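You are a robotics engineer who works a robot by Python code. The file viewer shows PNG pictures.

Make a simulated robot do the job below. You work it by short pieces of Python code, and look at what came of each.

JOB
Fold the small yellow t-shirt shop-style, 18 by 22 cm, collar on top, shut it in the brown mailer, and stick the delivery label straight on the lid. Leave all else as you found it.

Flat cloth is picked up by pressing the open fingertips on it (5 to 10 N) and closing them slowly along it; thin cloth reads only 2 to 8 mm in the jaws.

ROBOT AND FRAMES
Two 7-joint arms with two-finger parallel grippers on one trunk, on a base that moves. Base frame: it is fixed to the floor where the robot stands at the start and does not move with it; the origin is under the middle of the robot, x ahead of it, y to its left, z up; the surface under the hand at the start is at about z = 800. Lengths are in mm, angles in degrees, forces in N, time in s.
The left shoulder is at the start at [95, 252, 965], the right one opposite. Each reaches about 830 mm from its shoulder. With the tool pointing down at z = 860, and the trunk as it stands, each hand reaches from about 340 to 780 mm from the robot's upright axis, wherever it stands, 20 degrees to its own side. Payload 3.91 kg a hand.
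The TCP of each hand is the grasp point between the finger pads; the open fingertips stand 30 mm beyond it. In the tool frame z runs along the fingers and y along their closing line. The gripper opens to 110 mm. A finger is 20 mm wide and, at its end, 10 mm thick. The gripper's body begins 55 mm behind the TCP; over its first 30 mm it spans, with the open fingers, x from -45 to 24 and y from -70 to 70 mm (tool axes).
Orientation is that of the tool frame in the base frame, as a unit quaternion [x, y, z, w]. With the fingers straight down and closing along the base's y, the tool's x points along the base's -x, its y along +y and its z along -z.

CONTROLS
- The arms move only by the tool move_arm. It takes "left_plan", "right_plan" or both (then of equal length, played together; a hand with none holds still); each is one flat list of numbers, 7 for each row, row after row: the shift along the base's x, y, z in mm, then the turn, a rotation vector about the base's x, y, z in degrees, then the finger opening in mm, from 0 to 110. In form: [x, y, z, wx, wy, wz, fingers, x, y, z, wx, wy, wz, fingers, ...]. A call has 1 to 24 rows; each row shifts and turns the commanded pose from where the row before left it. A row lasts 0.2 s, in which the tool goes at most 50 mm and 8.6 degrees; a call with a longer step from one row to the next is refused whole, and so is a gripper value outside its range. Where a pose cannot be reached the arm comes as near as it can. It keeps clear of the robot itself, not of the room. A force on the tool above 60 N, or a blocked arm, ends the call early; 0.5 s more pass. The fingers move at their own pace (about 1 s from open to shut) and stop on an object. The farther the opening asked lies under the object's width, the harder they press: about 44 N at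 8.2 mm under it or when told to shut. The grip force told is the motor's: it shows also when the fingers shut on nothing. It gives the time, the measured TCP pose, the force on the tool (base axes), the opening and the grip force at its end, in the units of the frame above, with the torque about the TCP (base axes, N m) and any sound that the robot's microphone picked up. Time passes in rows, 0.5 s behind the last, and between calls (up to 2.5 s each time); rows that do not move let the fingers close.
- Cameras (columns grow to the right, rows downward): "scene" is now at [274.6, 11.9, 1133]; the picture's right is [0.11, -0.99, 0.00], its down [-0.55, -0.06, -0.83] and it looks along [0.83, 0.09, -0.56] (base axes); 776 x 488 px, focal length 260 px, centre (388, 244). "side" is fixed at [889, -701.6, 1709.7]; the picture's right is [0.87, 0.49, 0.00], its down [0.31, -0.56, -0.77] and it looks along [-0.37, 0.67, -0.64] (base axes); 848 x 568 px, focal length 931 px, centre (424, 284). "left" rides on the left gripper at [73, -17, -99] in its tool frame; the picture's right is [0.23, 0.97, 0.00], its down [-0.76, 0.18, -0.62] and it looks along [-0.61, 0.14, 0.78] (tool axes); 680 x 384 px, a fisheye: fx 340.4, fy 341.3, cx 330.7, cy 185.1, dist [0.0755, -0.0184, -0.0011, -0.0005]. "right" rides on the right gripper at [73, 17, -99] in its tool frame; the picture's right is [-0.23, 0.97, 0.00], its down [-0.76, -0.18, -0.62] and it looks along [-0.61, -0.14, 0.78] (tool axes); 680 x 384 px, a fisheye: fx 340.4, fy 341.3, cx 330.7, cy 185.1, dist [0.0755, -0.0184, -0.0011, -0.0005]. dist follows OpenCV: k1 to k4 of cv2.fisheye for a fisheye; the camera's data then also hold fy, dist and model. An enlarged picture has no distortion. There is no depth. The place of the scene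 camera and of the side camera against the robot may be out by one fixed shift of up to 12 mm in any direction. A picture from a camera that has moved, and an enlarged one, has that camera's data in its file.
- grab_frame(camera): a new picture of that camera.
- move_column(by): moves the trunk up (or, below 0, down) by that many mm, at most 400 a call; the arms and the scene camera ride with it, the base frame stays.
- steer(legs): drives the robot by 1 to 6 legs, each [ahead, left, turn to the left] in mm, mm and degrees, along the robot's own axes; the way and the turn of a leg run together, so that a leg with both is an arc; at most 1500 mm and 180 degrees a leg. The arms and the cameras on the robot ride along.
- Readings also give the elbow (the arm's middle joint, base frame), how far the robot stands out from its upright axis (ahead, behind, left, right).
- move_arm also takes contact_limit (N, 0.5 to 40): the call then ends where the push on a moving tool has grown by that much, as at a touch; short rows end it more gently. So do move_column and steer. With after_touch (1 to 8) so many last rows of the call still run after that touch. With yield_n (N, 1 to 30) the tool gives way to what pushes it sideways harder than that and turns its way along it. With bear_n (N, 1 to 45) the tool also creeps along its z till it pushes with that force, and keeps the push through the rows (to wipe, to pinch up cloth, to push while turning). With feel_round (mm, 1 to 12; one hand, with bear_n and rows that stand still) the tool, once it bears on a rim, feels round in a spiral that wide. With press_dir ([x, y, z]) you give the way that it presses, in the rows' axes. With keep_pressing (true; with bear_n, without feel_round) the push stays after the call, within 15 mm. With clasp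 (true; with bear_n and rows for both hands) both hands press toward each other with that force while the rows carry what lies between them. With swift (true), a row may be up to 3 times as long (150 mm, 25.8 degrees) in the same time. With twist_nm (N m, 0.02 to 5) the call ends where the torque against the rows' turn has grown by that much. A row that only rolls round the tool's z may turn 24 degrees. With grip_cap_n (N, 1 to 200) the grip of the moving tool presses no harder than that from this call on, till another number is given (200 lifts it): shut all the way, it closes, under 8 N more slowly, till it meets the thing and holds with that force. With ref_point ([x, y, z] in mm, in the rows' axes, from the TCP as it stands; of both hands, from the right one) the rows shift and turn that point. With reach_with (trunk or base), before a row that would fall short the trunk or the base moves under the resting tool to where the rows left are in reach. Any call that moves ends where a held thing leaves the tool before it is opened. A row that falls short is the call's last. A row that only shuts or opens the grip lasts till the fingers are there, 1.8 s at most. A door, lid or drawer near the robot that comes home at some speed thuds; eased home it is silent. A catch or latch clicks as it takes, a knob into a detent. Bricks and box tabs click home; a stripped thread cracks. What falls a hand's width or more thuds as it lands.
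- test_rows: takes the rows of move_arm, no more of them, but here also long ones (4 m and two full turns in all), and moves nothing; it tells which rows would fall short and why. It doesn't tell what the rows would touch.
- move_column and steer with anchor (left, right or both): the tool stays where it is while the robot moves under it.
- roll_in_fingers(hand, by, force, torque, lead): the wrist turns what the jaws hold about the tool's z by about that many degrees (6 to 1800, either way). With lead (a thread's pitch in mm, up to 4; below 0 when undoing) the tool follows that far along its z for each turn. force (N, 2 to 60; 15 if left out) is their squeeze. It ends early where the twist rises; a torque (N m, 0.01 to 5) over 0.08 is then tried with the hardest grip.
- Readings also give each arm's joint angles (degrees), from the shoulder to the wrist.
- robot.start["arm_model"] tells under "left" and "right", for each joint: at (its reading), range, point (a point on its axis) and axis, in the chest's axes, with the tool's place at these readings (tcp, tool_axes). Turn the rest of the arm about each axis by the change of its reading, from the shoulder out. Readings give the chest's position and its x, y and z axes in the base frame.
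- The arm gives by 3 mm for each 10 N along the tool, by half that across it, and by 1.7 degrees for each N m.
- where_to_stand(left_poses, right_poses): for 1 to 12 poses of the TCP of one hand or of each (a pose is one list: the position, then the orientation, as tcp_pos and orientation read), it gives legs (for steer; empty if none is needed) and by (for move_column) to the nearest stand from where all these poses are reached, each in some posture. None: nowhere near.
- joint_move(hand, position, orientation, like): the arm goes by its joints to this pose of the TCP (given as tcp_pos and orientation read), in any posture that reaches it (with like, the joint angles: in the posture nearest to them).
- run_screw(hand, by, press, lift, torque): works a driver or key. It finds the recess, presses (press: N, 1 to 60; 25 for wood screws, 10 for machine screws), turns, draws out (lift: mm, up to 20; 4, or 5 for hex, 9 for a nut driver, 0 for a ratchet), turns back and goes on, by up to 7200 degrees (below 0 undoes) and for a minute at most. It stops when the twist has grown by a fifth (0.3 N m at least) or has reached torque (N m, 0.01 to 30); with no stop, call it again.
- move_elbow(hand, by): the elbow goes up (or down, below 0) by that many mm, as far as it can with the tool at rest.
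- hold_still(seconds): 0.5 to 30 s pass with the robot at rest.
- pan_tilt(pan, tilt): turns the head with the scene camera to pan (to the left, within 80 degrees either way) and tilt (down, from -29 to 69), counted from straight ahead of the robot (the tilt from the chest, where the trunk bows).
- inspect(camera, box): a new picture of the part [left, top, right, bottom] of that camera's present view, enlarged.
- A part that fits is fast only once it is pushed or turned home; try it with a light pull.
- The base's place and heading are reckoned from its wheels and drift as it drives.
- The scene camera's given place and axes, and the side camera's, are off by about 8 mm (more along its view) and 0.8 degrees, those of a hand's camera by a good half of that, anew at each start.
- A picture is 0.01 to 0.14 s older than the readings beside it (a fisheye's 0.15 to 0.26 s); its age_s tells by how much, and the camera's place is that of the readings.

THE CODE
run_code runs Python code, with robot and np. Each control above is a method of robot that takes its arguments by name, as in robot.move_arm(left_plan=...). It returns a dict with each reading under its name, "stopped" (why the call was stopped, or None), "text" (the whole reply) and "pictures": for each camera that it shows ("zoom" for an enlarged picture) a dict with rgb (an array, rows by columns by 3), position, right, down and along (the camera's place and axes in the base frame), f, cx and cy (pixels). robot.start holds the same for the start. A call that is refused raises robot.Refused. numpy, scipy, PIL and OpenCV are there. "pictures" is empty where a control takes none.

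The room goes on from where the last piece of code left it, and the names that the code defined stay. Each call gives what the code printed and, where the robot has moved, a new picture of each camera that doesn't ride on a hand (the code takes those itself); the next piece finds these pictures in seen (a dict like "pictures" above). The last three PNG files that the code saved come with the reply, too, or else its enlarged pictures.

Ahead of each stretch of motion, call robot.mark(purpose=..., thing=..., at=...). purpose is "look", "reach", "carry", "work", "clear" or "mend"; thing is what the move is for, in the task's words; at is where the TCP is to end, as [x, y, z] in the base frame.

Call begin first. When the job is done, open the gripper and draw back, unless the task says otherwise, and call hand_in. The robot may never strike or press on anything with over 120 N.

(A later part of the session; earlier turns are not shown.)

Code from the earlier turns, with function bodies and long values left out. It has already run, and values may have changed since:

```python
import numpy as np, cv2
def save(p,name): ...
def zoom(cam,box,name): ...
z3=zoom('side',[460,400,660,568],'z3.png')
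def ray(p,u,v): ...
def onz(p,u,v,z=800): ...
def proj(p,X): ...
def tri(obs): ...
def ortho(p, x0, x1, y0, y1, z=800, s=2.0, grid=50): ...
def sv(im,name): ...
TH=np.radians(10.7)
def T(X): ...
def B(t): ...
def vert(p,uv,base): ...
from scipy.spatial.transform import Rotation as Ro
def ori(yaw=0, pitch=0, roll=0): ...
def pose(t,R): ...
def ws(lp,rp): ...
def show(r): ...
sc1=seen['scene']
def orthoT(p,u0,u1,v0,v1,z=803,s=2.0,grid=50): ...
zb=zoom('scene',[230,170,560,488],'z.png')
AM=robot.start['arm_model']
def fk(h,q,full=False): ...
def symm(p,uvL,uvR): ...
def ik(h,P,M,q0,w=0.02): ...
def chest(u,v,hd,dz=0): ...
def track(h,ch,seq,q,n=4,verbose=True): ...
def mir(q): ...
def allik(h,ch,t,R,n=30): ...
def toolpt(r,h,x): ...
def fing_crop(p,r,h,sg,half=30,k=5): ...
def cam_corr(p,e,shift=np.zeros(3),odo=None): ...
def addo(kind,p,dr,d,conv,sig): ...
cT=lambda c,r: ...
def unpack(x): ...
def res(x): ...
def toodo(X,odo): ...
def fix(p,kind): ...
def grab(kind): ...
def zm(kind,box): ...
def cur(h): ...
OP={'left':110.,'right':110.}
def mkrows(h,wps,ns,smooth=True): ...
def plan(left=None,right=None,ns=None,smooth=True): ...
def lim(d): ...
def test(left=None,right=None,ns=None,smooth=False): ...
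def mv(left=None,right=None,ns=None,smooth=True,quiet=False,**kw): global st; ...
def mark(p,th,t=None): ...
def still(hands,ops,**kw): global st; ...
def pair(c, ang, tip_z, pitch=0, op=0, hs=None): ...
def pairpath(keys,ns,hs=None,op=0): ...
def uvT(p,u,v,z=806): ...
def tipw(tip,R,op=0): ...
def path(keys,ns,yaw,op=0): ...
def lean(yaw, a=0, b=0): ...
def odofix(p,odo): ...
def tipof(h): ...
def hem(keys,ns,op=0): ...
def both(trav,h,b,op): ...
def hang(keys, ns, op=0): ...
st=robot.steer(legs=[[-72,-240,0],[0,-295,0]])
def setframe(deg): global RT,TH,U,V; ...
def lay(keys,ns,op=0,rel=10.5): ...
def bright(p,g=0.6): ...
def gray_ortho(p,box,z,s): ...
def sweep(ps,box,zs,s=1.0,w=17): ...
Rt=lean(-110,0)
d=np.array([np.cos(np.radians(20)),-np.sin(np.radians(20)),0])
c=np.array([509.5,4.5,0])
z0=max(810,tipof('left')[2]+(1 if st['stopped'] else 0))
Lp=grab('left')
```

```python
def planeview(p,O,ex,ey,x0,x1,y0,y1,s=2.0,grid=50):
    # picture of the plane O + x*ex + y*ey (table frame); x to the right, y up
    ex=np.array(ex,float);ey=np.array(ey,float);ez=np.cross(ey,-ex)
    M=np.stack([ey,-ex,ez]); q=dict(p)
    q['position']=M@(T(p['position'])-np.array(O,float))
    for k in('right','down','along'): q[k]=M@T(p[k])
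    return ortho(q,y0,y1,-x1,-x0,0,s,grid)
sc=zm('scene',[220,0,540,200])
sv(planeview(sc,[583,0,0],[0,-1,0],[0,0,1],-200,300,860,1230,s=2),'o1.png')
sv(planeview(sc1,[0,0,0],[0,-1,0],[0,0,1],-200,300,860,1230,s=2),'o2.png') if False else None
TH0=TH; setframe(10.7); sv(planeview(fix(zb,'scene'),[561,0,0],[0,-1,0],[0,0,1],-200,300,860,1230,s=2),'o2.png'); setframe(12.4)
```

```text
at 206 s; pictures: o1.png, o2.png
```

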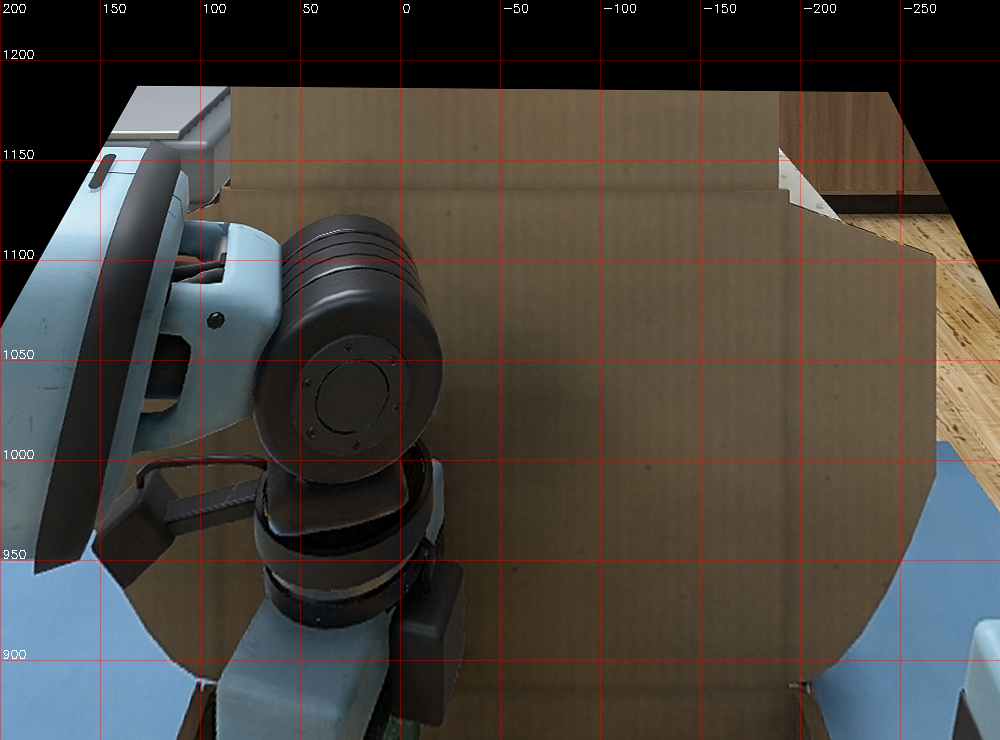

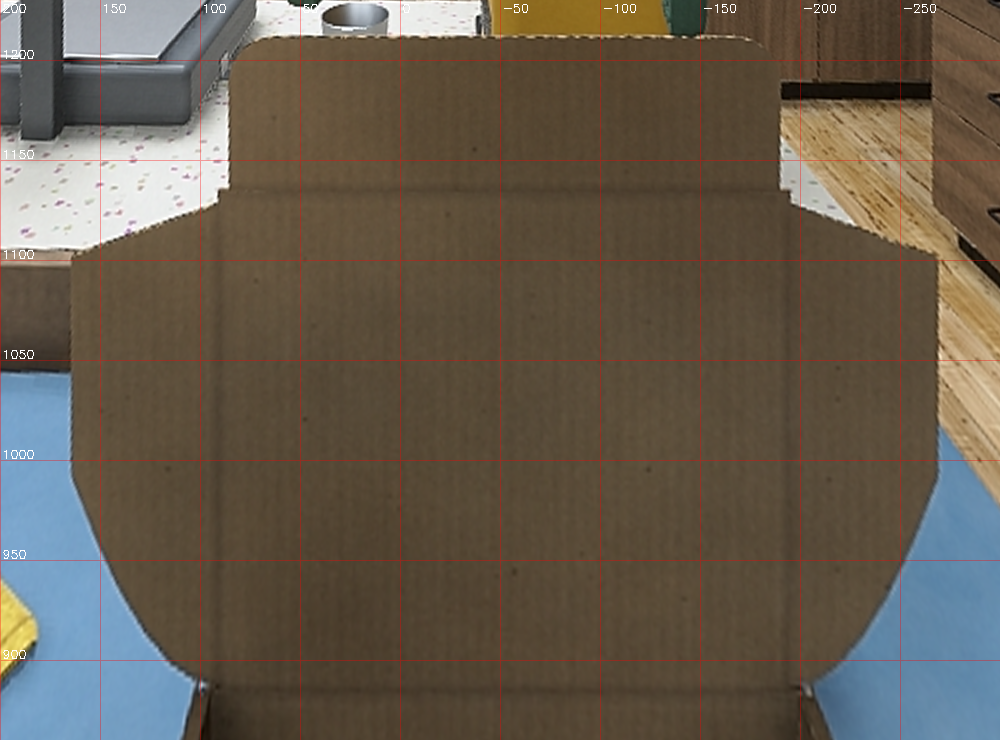

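```python
CU,CZ,VC=583.5,1135,-51.5
def flapfork(psi,th,g,back=0,d=25,cu=None,cz=None):
    p,t=np.radians(psi),np.radians(th)
    P=np.array([cu or CU,cz or CZ])+d*np.array([-np.sin(p),np.cos(p)])-2.5*np.array([np.cos(p),np.sin(p)])
    m=P+g/2*np.array([np.cos(t),np.sin(t)])-back*np.array([np.sin(t),-np.cos(t)])
    return tipw([m[0],VC,m[1]],lean(-90,th),g)
mark('reach','mailer: front flap',flapfork(0,45,56)[0])
A=[tipw([478,-15,1000],lean(-95,15),80),tipw([490,VC,1150],lean(-90,38),60),flapfork(0,45,58,back=62)]
Bq=[flapfork(0,45,56),flapfork(60,65,7),flapfork(90,95,7),flapfork(115,120,7),flapfork(135,140,7)]
t=test(A+Bq)
if 'every row' in t['text']:
    mv(left=A,ns=[4,5,4])
    Lp=grab('left'); save(Lp,'l.png')
    im=np.ascontiguousarray(np.asarray(Lp['rgb']).astype(np.uint8))
    for z in (1135,1211):
        for v in range(-190,86,25): cv2.circle(im,tuple(proj(Lp,B([CU,v,z])).round().astype(int)),2,(255,0,0),-1)
    sv(cv2.resize(im,None,fx=1.5,fy=1.5),'l.png')
```

```text
every row is in reach
L tcp(T) [ 536.9  -51.6 1245.4] z [0.71, 0.0, -0.71] y [0.71, -0.0, 0.71] F [-0.4 -0.2  0. ] open 57.1 grip 0.0 q [142.6, 15.9, -90.4, 100.5, 75.8, -89.0, -4.4] elb [ 356.2  251.3 1352.1]
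R tcp(T) [ 402.9 -233.8 1004.1] z [0.24, -0.0, -0.97] y [-0.01, 1.0, -0.01] F [-0.1 -0.3  0. ] open 22.8 grip 0.1 q [116.3, 47.1, -93.9, 134.9, -102.4, 87.0, -93.0] elb [ 308.8 -537.6 1201. ]
t 209.3 base(T) [ 15.9 -58.7] hd 0.7 chest [  50.2  -57.9 1191.2] [0.9102, 0.185, -0.3705] trunk [-442.0, 73.0] out [570.0, 280.0, 370.0, 540.0] stopped: None
{"left joints allow a turn about the tool's z of": [170.0, -190.0], 'stops so far': 1}
at 209 s; pictures: scene, side, l.png
```

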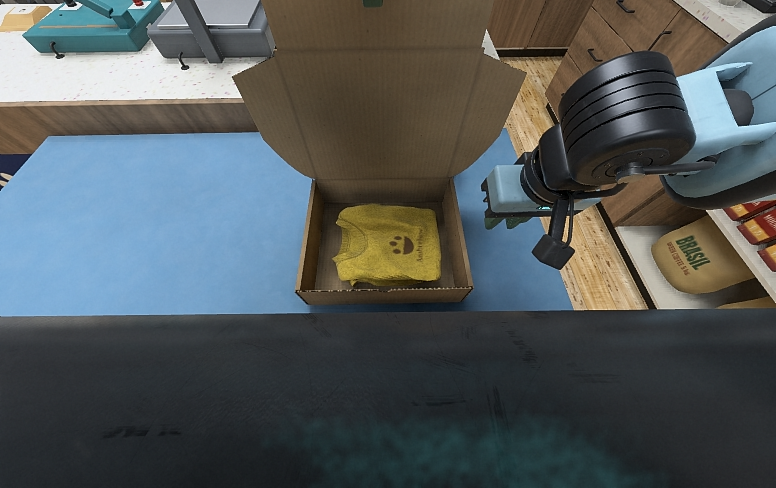

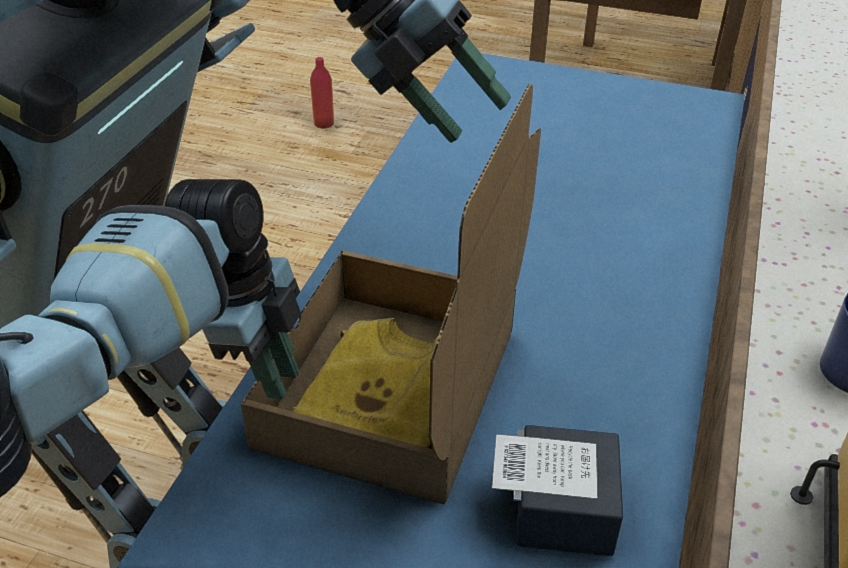

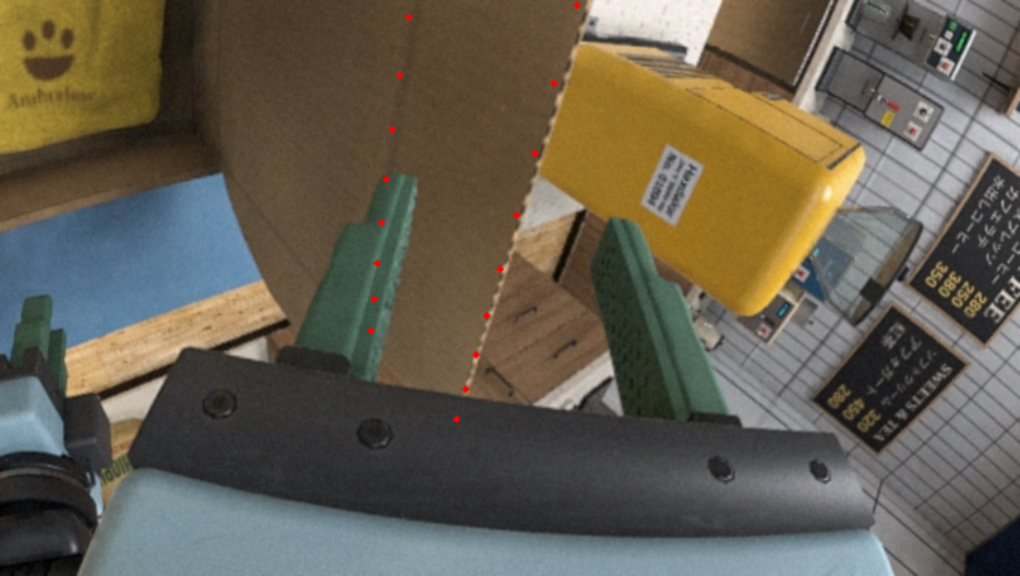

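```python
CU,CZ=585.5,1136.5
m0=np.array(st['left_moment'])
mv(left=[flapfork(0,45,57,back=1)],ns=[4],quiet=True)
mark('work','mailer: crease front flap',flapfork(110,115,7)[0])
W=[]
for s in np.linspace(0,1,9)[1:]:
    th=45+22*s; g=57-50*s; psi=max(0,th-np.degrees(np.arcsin(min(1,(g-3)/51.)))); W.append(flapfork(psi,th,g))
for th in np.linspace(67,115,8)[1:]: W.append(flapfork(th-5,th,7))
mv(left=W,ns=[1]*len(W),smooth=False); print('moment',T(st['left_moment'])*1000,T(m0)*1000)
save(zm('side',[330,30,630,330]),'z.png'); save(grab('left'),'l.png')
```

```text
L tcp(T) [ 538.7  -52.7 1171.4] z [0.9, -0.0, -0.44] y [0.44, 0.0, 0.9] F [-1.1  0.1  1.1] open 12.4 grip 4.1 q [128.9, 16.6, -94.0, 116.1, 42.2, -94.9, 9.5] elb [ 386.5  254.7 1280.1]
R tcp(T) [ 402.9 -233.7 1004.2] z [0.24, -0.0, -0.97] y [-0.01, 1.0, -0.01] F [ 0.  -0.4  0. ] open 22.8 grip 0.1 q [116.1, 47.1, -94.0, 134.9, -102.5, 86.9, -93.0] elb [ 308.8 -537.6 1201.9]
t 213.3 base(T) [ 15.9 -58.6] hd 0.7 chest [  50.1  -57.8 1191.9] [0.9109, 0.1852, -0.3687] trunk [-443.0, 71.0] out [560.0, 280.0, 380.0, 540.0] stopped: stopped in row 8 (left hand): the held thing left the tool; the commanded pose is now the measured one
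{"left joints allow a turn about the tool's z of": [170.0, -240.0], 'stops so far': 1, 'stopped in row 8 (left hand)': 'the held thing left the tool; the commanded pose is now the measured one'}
moment [ 31.  187.7   0. ] [ 22.9 -35.7  30. ]
at 213 s; pictures: scene, side, z.png, l.png
```

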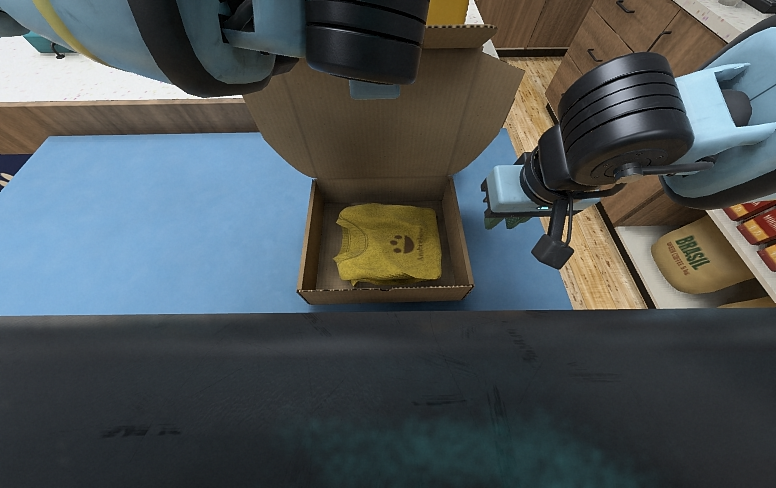

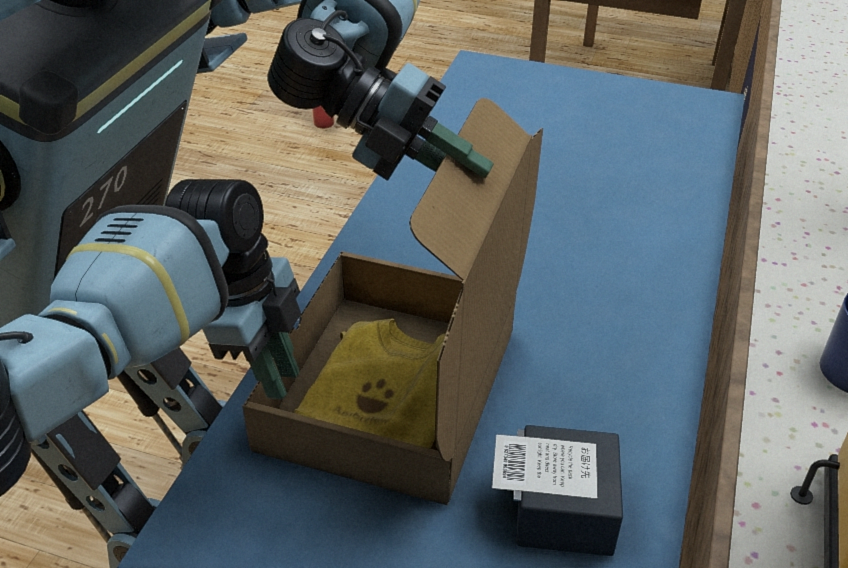

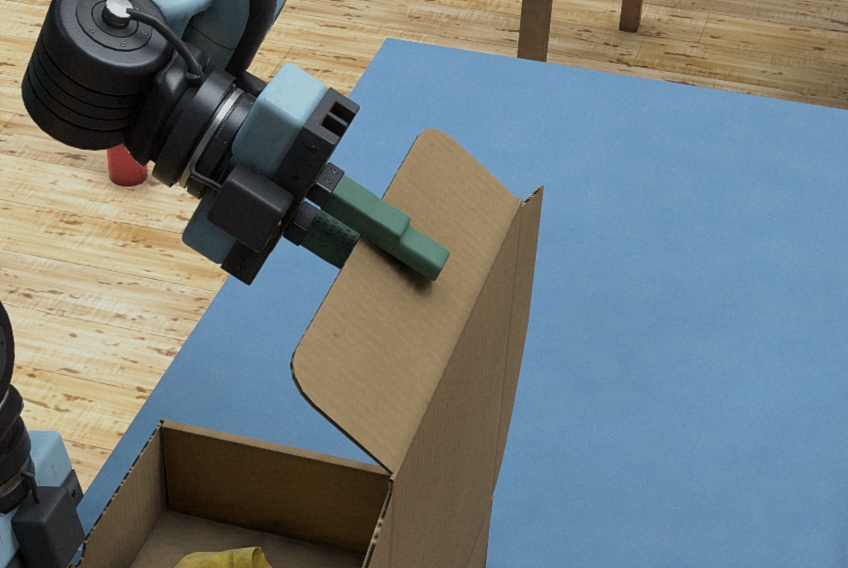

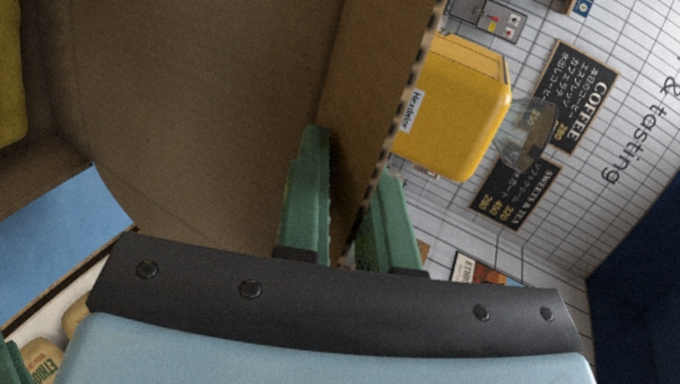

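```python
OP['left']=12.
p,R,_=cur('left'); th0=np.degrees(np.arctan2(T(R.apply([0,0,1]))[0],-T(R.apply([0,0,1]))[2])); print(th0,p,flapfork(th0-10,th0,12)[0])
W=[flapfork(th-10,th,12) for th in np.linspace(th0,128,11)[1:]]
mv(left=W,ns=[1]*len(W),smooth=False); print('moment',T(st['left_moment'])*1000)
save(zm('side',[330,30,630,330]),'z.png'); save(grab('left'),'l.png')
```

```text
64.06430338846725 [ 538.7  -52.7 1171.4] [ 539.4  -51.5 1167.7]
L tcp(T) [ 532.4  -51.2 1154.4] z [0.99, -0.0, -0.14] y [0.14, 0.0, 0.99] F [-1.7  0.1  2.4] open 12.0 grip 2.6 q [126.9, 14.3, -104.3, 121.6, 19.9, -101.8, 18.9] elb [ 393.3  243.2 1264.1]
R tcp(T) [ 402.8 -233.8 1004.2] z [0.24, -0.0, -0.97] y [-0.01, 1.0, -0.01] F [ 0.1 -0.4  0. ] open 22.8 grip 0.1 q [116.1, 47.1, -94.0, 134.9, -102.5, 86.9, -93.0] elb [ 308.8 -537.6 1201.9]
t 214.6 base(T) [ 15.9 -58.7] hd 0.7 chest [  49.9  -57.9 1191.9] [0.911, 0.1852, -0.3686] trunk [-443.0, 71.0] out [550.0, 280.0, 380.0, 540.0] stopped: stopped in row 3 (left hand): the held thing left the tool; the commanded pose is now the measured one
{"left joints allow a turn about the tool's z of": [120.0, -230.0], 'stops so far': 1, 'stopped in row 3 (left hand)': 'the held thing left the tool; the commanded pose is now the measured one'}
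moment [24.8 66.2 30. ]
at 215 s; pictures: scene, side, z.png, l.png
```

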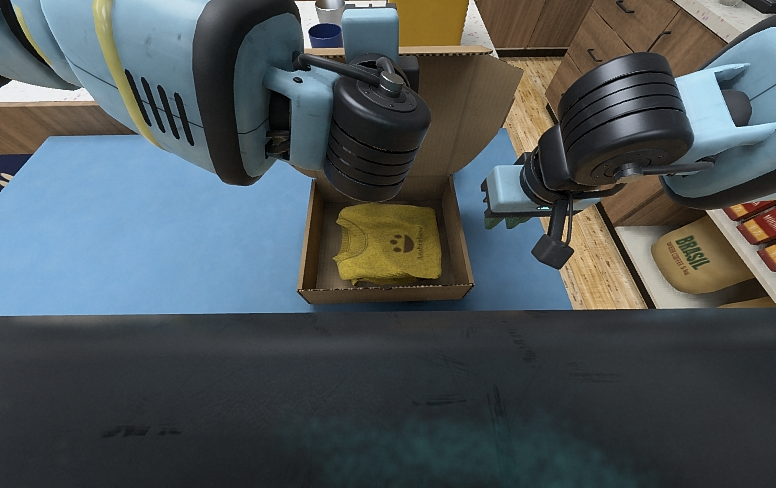

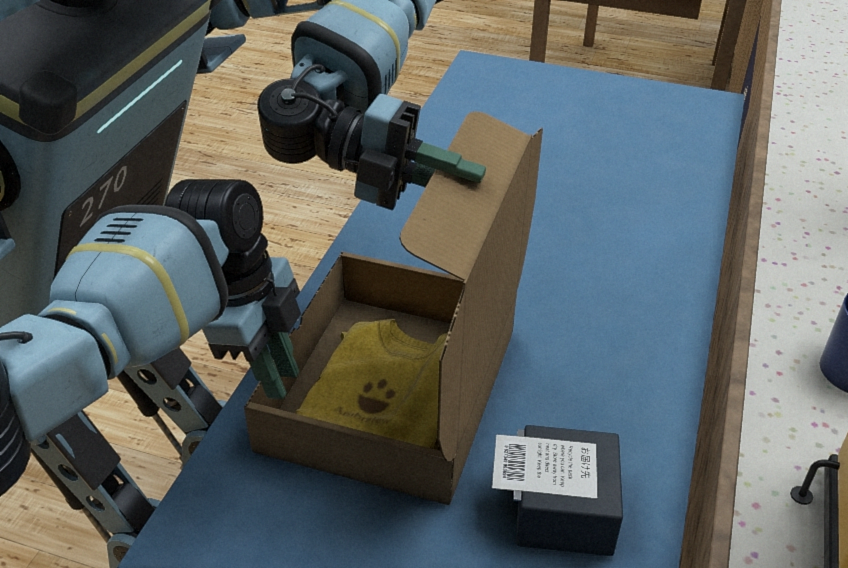

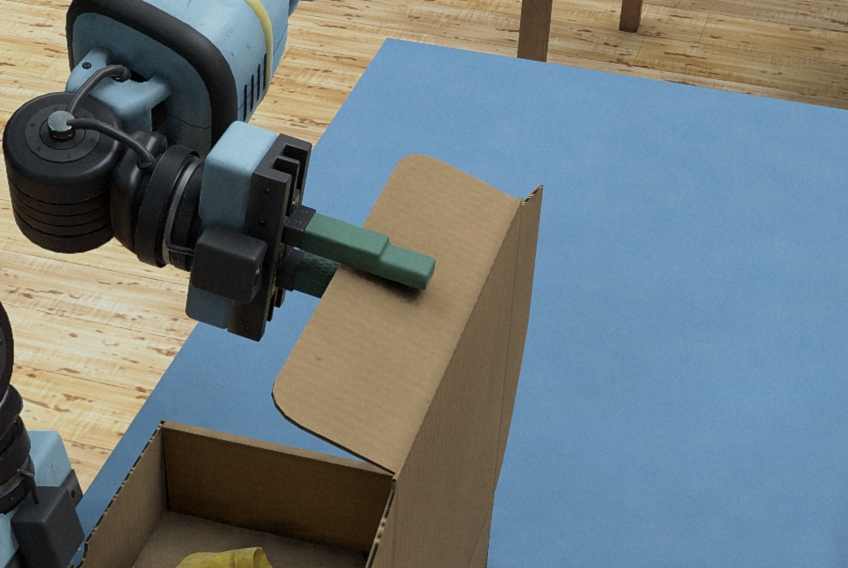

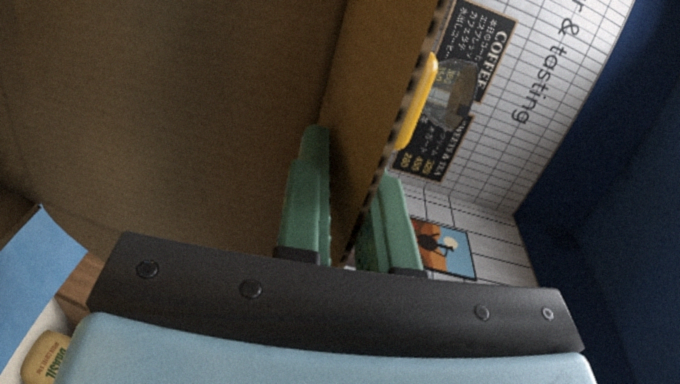

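```python
W2C=dict(d=np.array([20.7,0.7,0.]))
def sidecam(box):
    p=zm('side',box); q=dict(p); R0=Ro.from_euler('z',-10.7,degrees=True)
    q['position']=B(R0.apply(p['position'])+W2C['d'])
    for k in('right','down','along'): q[k]=B(R0.apply(p[k]))
    return q
def onv(p,x,y,v):
    o,d=ray(p,x,y); o=T(o); d=T(d); return o+d*(v-o[1])/d[1]
def onu(p,x,y,u):
    o,d=ray(p,x,y); o=T(o); d=T(d); return o+d*(u-o[0])/d[0]
s_=sidecam([330,30,630,330])
print('crease near',onv(s_,396,473,-189),'far',onv(s_,521,201,85),'tip near',onv(s_,272,392,-182),'tip far',onv(s_,407,155,78))
print('upper fingertip seen',onv(s_,430,272,-61), 'model',T(toolpt(st,'left',[-10,11,30])))
s2=sidecam([230,380,480,520]); save(s2,'a.png')
for X in ([328.1,-204.8,800],[581.2,-204,800],[328.1,-204.8,884],[581.2,-205,884]): print(proj(s2,B(np.array(X))))
```

```text
crease near [ 590.2 -189.  1137.6] far [ 589.7   85.  1137.3] tip near [ 521.7 -182.  1166.5] tip far [ 517.6   78.  1159.3]
upper fingertip seen [ 570.3  -61.  1173.1] model [ 563.6  -61.3 1161. ]
[ 60.3 282.7]
[720.2 466.9]
[ 33.7 127.9]
[725.8 315.4]
at 215 s; pictures: a.png
```

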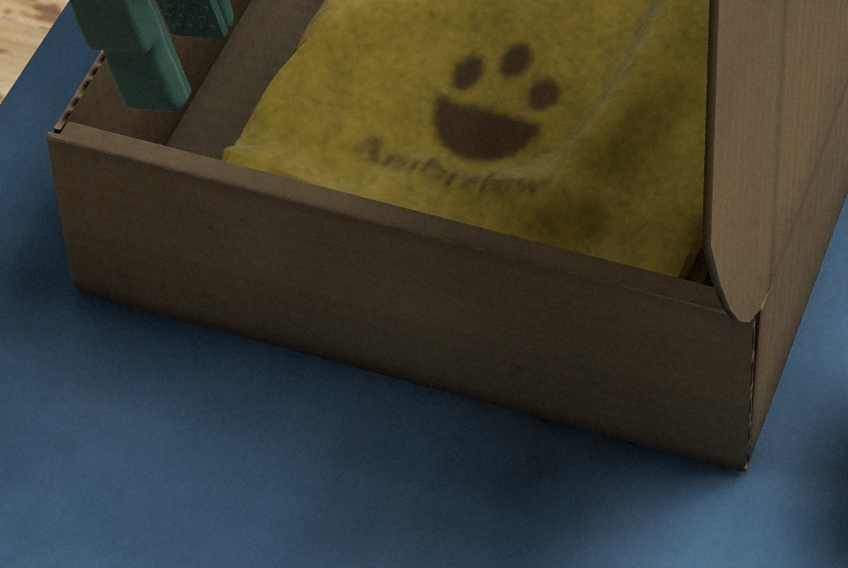

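```python
CU,CZ=590,1136.5
def flaphold(th,g=0,d=30,up=0,back=0):
    t=np.radians(th); m=np.array([CU,CZ])+(d+back)*np.array([-np.sin(t),np.cos(t)])+up*np.array([np.cos(t),np.sin(t)])
    return tipw([m[0],VC,m[1]],lean(-90,th),g)
OP['left']=0.
mv(left=[flaphold(83,0,up=1),flaphold(83,0,up=1)],ns=[4,2],smooth=False,grip_cap_n=16)
if not st['stopped']:
    W=[flaphold(th) for th in np.linspace(83,130,8)[1:]]
    mv(left=W,ns=[1]*len(W),smooth=False)
print('moment',T(st['left_moment'])*1000)
s_=sidecam([330,30,630,330]); save(s_,'z.png'); save(grab('left'),'l.png')
```

```text
L tcp(T) [ 530.4  -51.7 1143.5] z [0.99, -0.0, -0.13] y [0.13, -0.0, 0.99] F [-0.7  0.5  0. ] open 2.4 grip 18.8 q [125.9, 13.6, -105.7, 121.8, 17.8, -103.0, 19.9] elb [ 395.4  238.6 1258.1]
R tcp(T) [ 403.1 -233.7 1004.1] z [0.24, -0.0, -0.97] y [-0.01, 1.0, -0.01] F [ 0.1 -0.3  0. ] open 22.8 grip 0.0 q [116.1, 47.1, -94.0, 134.9, -102.5, 86.9, -93.0] elb [ 308.8 -537.6 1201.9]
t 216.0 base(T) [ 15.9 -58.6] hd 0.7 chest [  50.3  -57.8 1191.9] [0.9109, 0.1852, -0.3688] trunk [-443.0, 71.0] out [550.0, 280.0, 380.0, 540.0] stopped: None
{'left_mean force': [-0.85, 0.12, -0.03], 'right_mean force': [0.18, -0.39, 0.02], "left joints allow a turn about the tool's z of": [110.0, -230.0], 'stops so far': 1}
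L tcp(T) [ 544.   -51.6 1098.9] z [0.76, -0.0, 0.65] y [-0.65, 0.0, 0.76] F [-1.5 -1.2  2.7] open 2.4 grip 19.0 q [107.2, 7.9, -122.6, 99.8, -45.2, -115.0, 21.3] elb [ 404.4  209.  1142.2]
R tcp(T) [ 402.8 -234.1 1004.1] z [0.24, -0.0, -0.97] y [-0.01, 1.0, -0.01] F [ 0.  -0.4 -0.1] open 22.8 grip 0.0 q [116.2, 47.1, -93.9, 134.9, -102.4, 87.0, -93.0] elb [ 308.6 -537.9 1201.1]
t 217.9 base(T) [ 15.9 -58.7] hd 0.7 chest [  50.1  -58.1 1191.5] [0.9106, 0.1852, -0.3694] trunk [-443.0, 71.0] out [560.0, 280.0, 340.0, 540.0] stopped: None
{"left joints allow a turn about the tool's z of": [190.0, -160.0], 'stops so far': 1}
moment [ 114.6  148.9 -190. ]
at 218 s; pictures: scene, side, z.png, l.png
```

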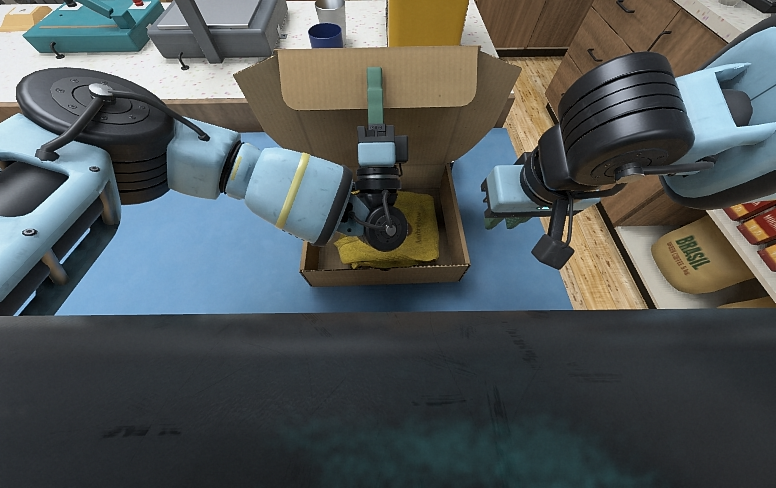

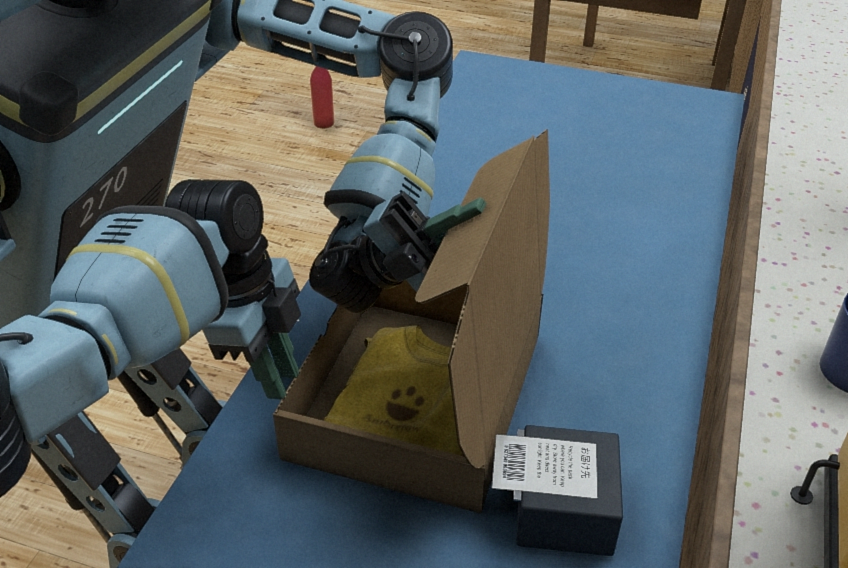

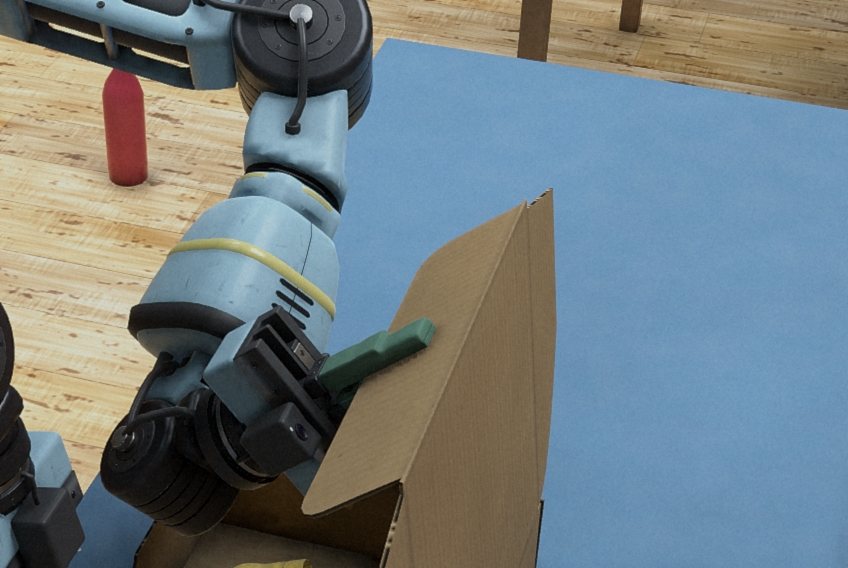

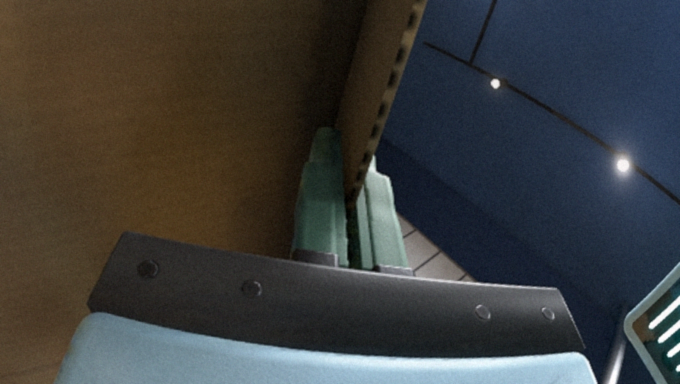

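```python
s2=sidecam([400,390,640,568]); save(s2,'a.png')
s3=sidecam([460,400,660,568]); 
d=np.abs(np.asarray(s3['rgb']).astype(float)-np.asarray(z3['rgb']).astype(float)).mean(2); sv(np.clip(d*4,0,255).astype(np.uint8),'d.png')
sf=sidecam([0,0,848,568])
print('BR bottom',T(onz(sf,481,509,800)),'FR bottom',T(onz(sf,281,463,800)))
for nm,uv in dict(a=(209,117),b=(195,297),c=(550,332),d=(546,148)).items(): print('label',nm,T(onz(s3,*uv,878)))
print('crease',onv(s_,402,482,-189),onv(s_,524,201,85))
```

```text
BR bottom [ 626.4 -196.1  800. ] FR bottom [ 375.9 -210.5  800. ]
label a [ 626.6 -146.3  878. ]
label b [ 641.9 -220.8  878. ]
label c [ 753.7 -197.1  878. ]
label d [ 738.7 -122.2  878. ]
crease [ 593.6 -189.  1132.6] [ 591.6   85.  1137.7]
at 218 s; pictures: a.png, d.png
```

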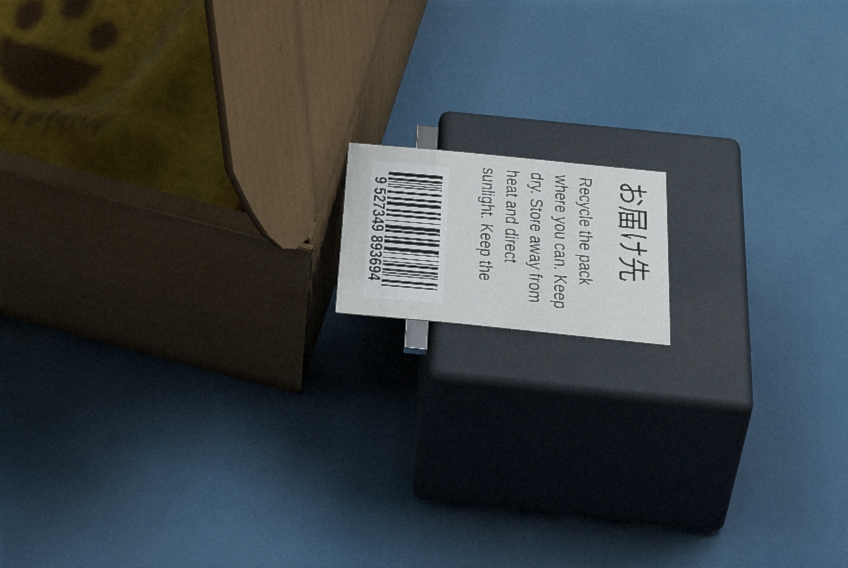

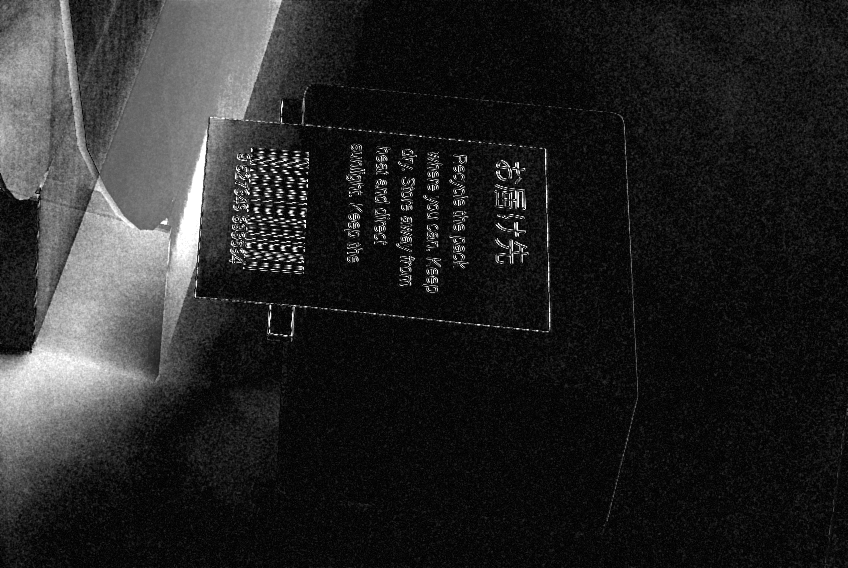

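```python
CU,CZ=592,1136
mark('clear','mailer: front flap')
def fk2(th,g,d=32,back=0,low=0):
    t=np.radians(th); m=np.array([CU,CZ])+(d+back)*np.array([-np.sin(t),np.cos(t)])+(g/2-low)*np.array([np.cos(t),np.sin(t)])
    return tipw([m[0],VC,m[1]],lean(-90,th),g)
W=[fk2(128,16,low=3),fk2(122,34,low=6),fk2(112,50,low=10,back=8)]
mv(left=W,ns=[3,3,3],smooth=False,grip_cap_n=200); print('moment',T(st['left_moment'])*1000)
s_=sidecam([330,60,630,360]); save(s_,'z.png'); save(grab('left'),'l.png')
```

```text
L tcp(T) [ 521.5  -50.9 1123.1] z [0.93, -0.0, 0.38] y [-0.38, -0.0, 0.93] F [-0.8 -0.   0.4] open 50.1 grip 0.7 q [97.4, 15.8, -101.0, 116.2, -40.0, -105.3, 1.2] elb [ 390.9  251.  1098.3]
R tcp(T) [ 403.1 -233.8 1004. ] z [0.24, -0.0, -0.97] y [-0.01, 1.0, -0.01] F [-0.1 -0.5  0. ] open 22.8 grip 0.0 q [116.1, 47.2, -94.0, 134.9, -102.5, 86.9, -93.0] elb [ 308.6 -537.8 1201.9]
t 220.1 base(T) [ 15.9 -58.7] hd 0.7 chest [  50.2  -57.8 1192.1] [0.911, 0.1852, -0.3685] trunk [-443.0, 71.0] out [550.0, 280.0, 380.0, 540.0] stopped: None
{"left joints allow a turn about the tool's z of": [190.0, -210.0], 'stops so far': 1}
moment [-21.7  -5.5  10. ]
at 220 s; pictures: scene, side, z.png, l.png
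```

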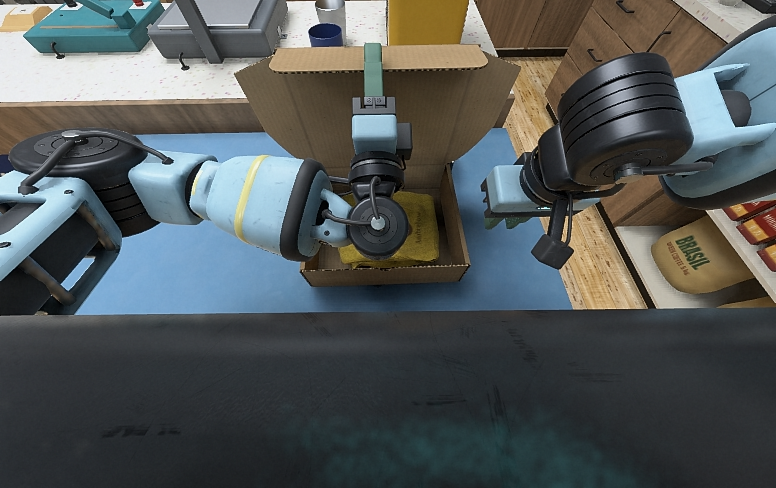

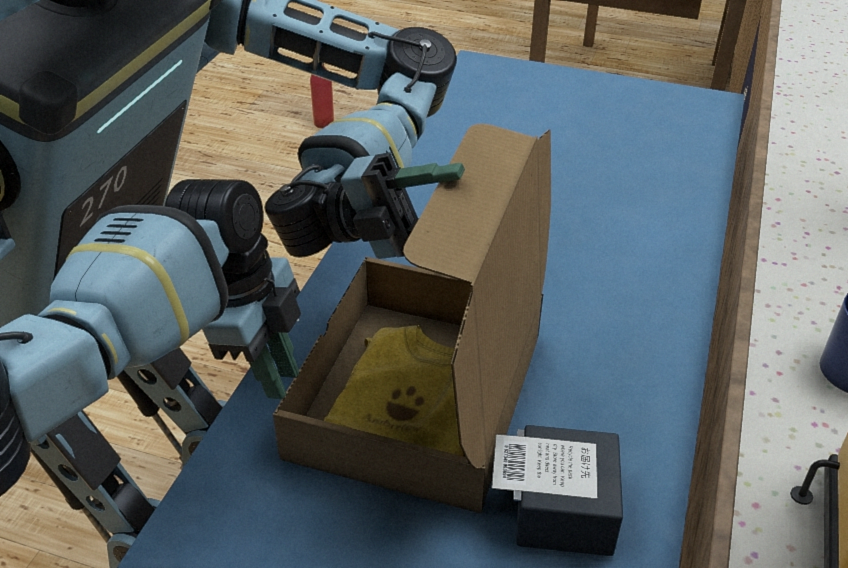

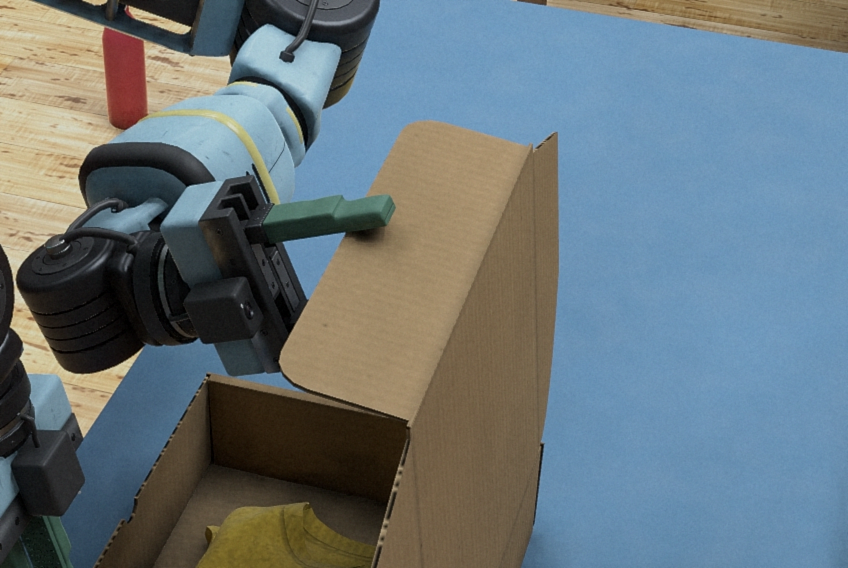

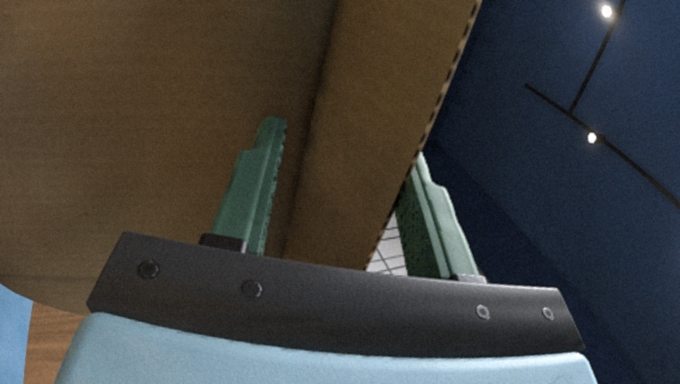

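```python
show(st)
```

```text
L tcp(T) [ 521.5  -50.9 1123.1] z [0.93, -0.0, 0.38] y [-0.38, -0.0, 0.93] F [-0.8 -0.   0.4] open 50.1 grip 0.7 q [97.4, 15.8, -101.0, 116.2, -40.0, -105.3, 1.2] elb [ 390.9  251.  1098.3]
R tcp(T) [ 403.1 -233.8 1004. ] z [0.24, -0.0, -0.97] y [-0.01, 1.0, -0.01] F [-0.1 -0.5  0. ] open 22.8 grip 0.0 q [116.1, 47.2, -94.0, 134.9, -102.5, 86.9, -93.0] elb [ 308.6 -537.8 1201.9]
t 220.1 base(T) [ 15.9 -58.7] hd 0.7 chest [  50.2  -57.8 1192.1] [0.911, 0.1852, -0.3685] trunk [-443.0, 71.0] out [550.0, 280.0, 380.0, 540.0] stopped: None
{"left joints allow a turn about the tool's z of": [190.0, -210.0], 'stops so far': 1}
at 220 s; pictures: none, as the robot has not moved
```

```python
ps=grab('scene'); save(ps,'a.png')
pc=sidecam([250,60,650,400]); save(pc,'b.png')
pl=grab('left'); save(pl,'c.png')
print(TH if 'TH' in globals() else None)
```

```text
0.21642082724729686
at 220 s; pictures: a.png, b.png, c.png
```

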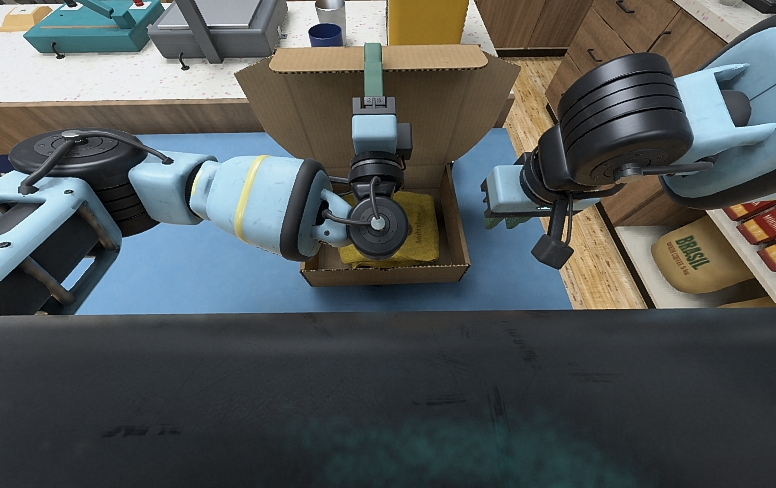

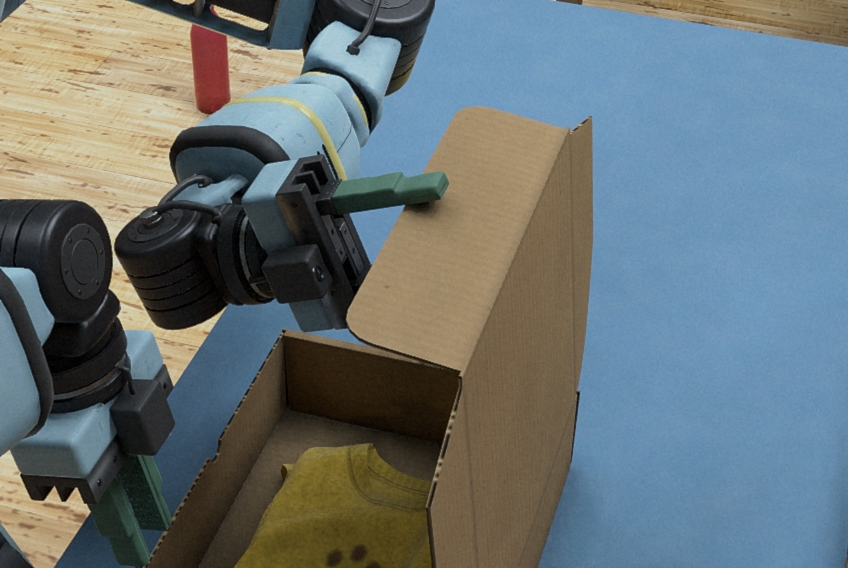

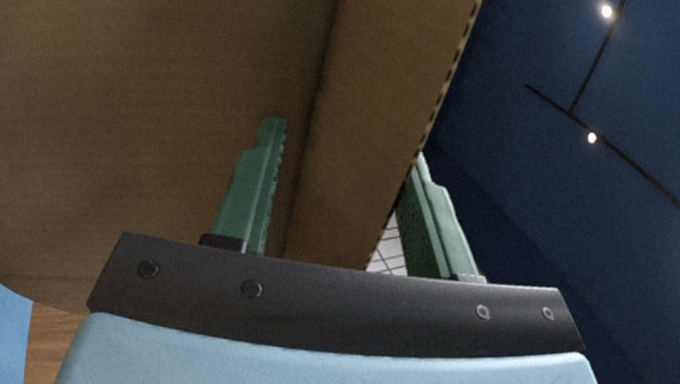

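```python
pf=sidecam([0,0,848,568]); save(pf,'a.png')
pc2=sidecam([300,220,720,500]); save(pc2,'b.png')
pr=grab('right'); save(pr,'c.png')
print(T(pf['position']))
```

```text
[ 758.6 -844.7 1711.7]
at 220 s; pictures: a.png, b.png, c.png
```

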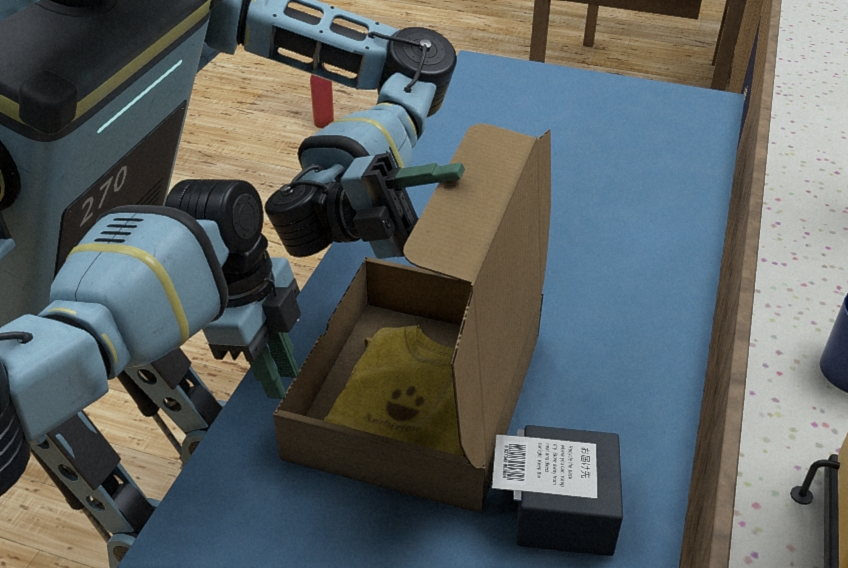

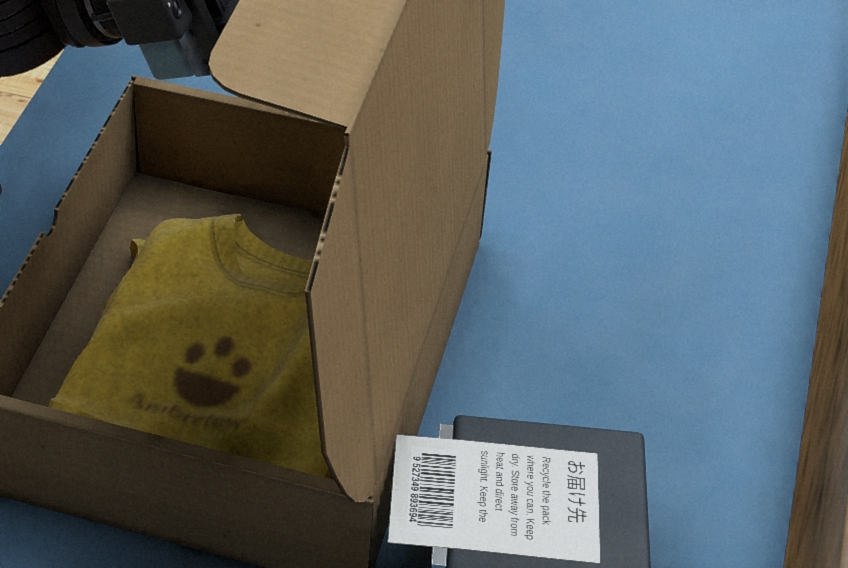

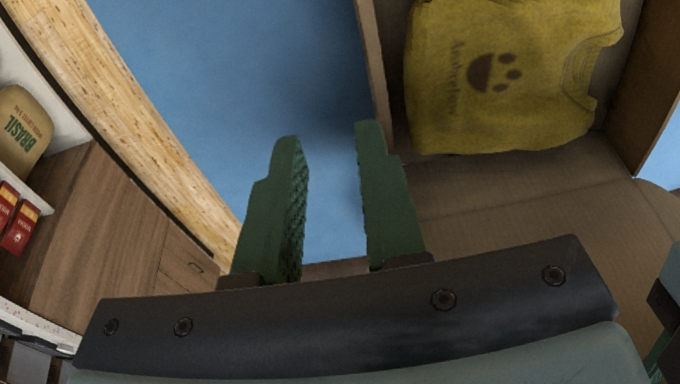

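```python
a=orthoT(pf,330,680,-280,160,z=885,s=1.6); b=orthoT(ps,330,680,-280,160,z=885,s=1.6); c=orthoT(pr,330,680,-280,160,z=885,s=1.6)
sv(np.asarray(a),'a.png'); sv(np.asarray(b),'b.png'); sv(np.asarray(c),'c.png')
print(AM['left']['range'],AM['right']['range'])
```

```text
[[-66.0, 170.0], [-23.0, 147.0], [-147.0, 147.0], [2.0, 144.0], [-164.0, 164.0], [-115.0, 115.0], [-172.0, 172.0]] [[-66.0, 170.0], [-23.0, 147.0], [-147.0, 147.0], [2.0, 144.0], [-164.0, 164.0], [-115.0, 115.0], [-172.0, 172.0]]
at 220 s; pictures: a.png, b.png, c.png
```

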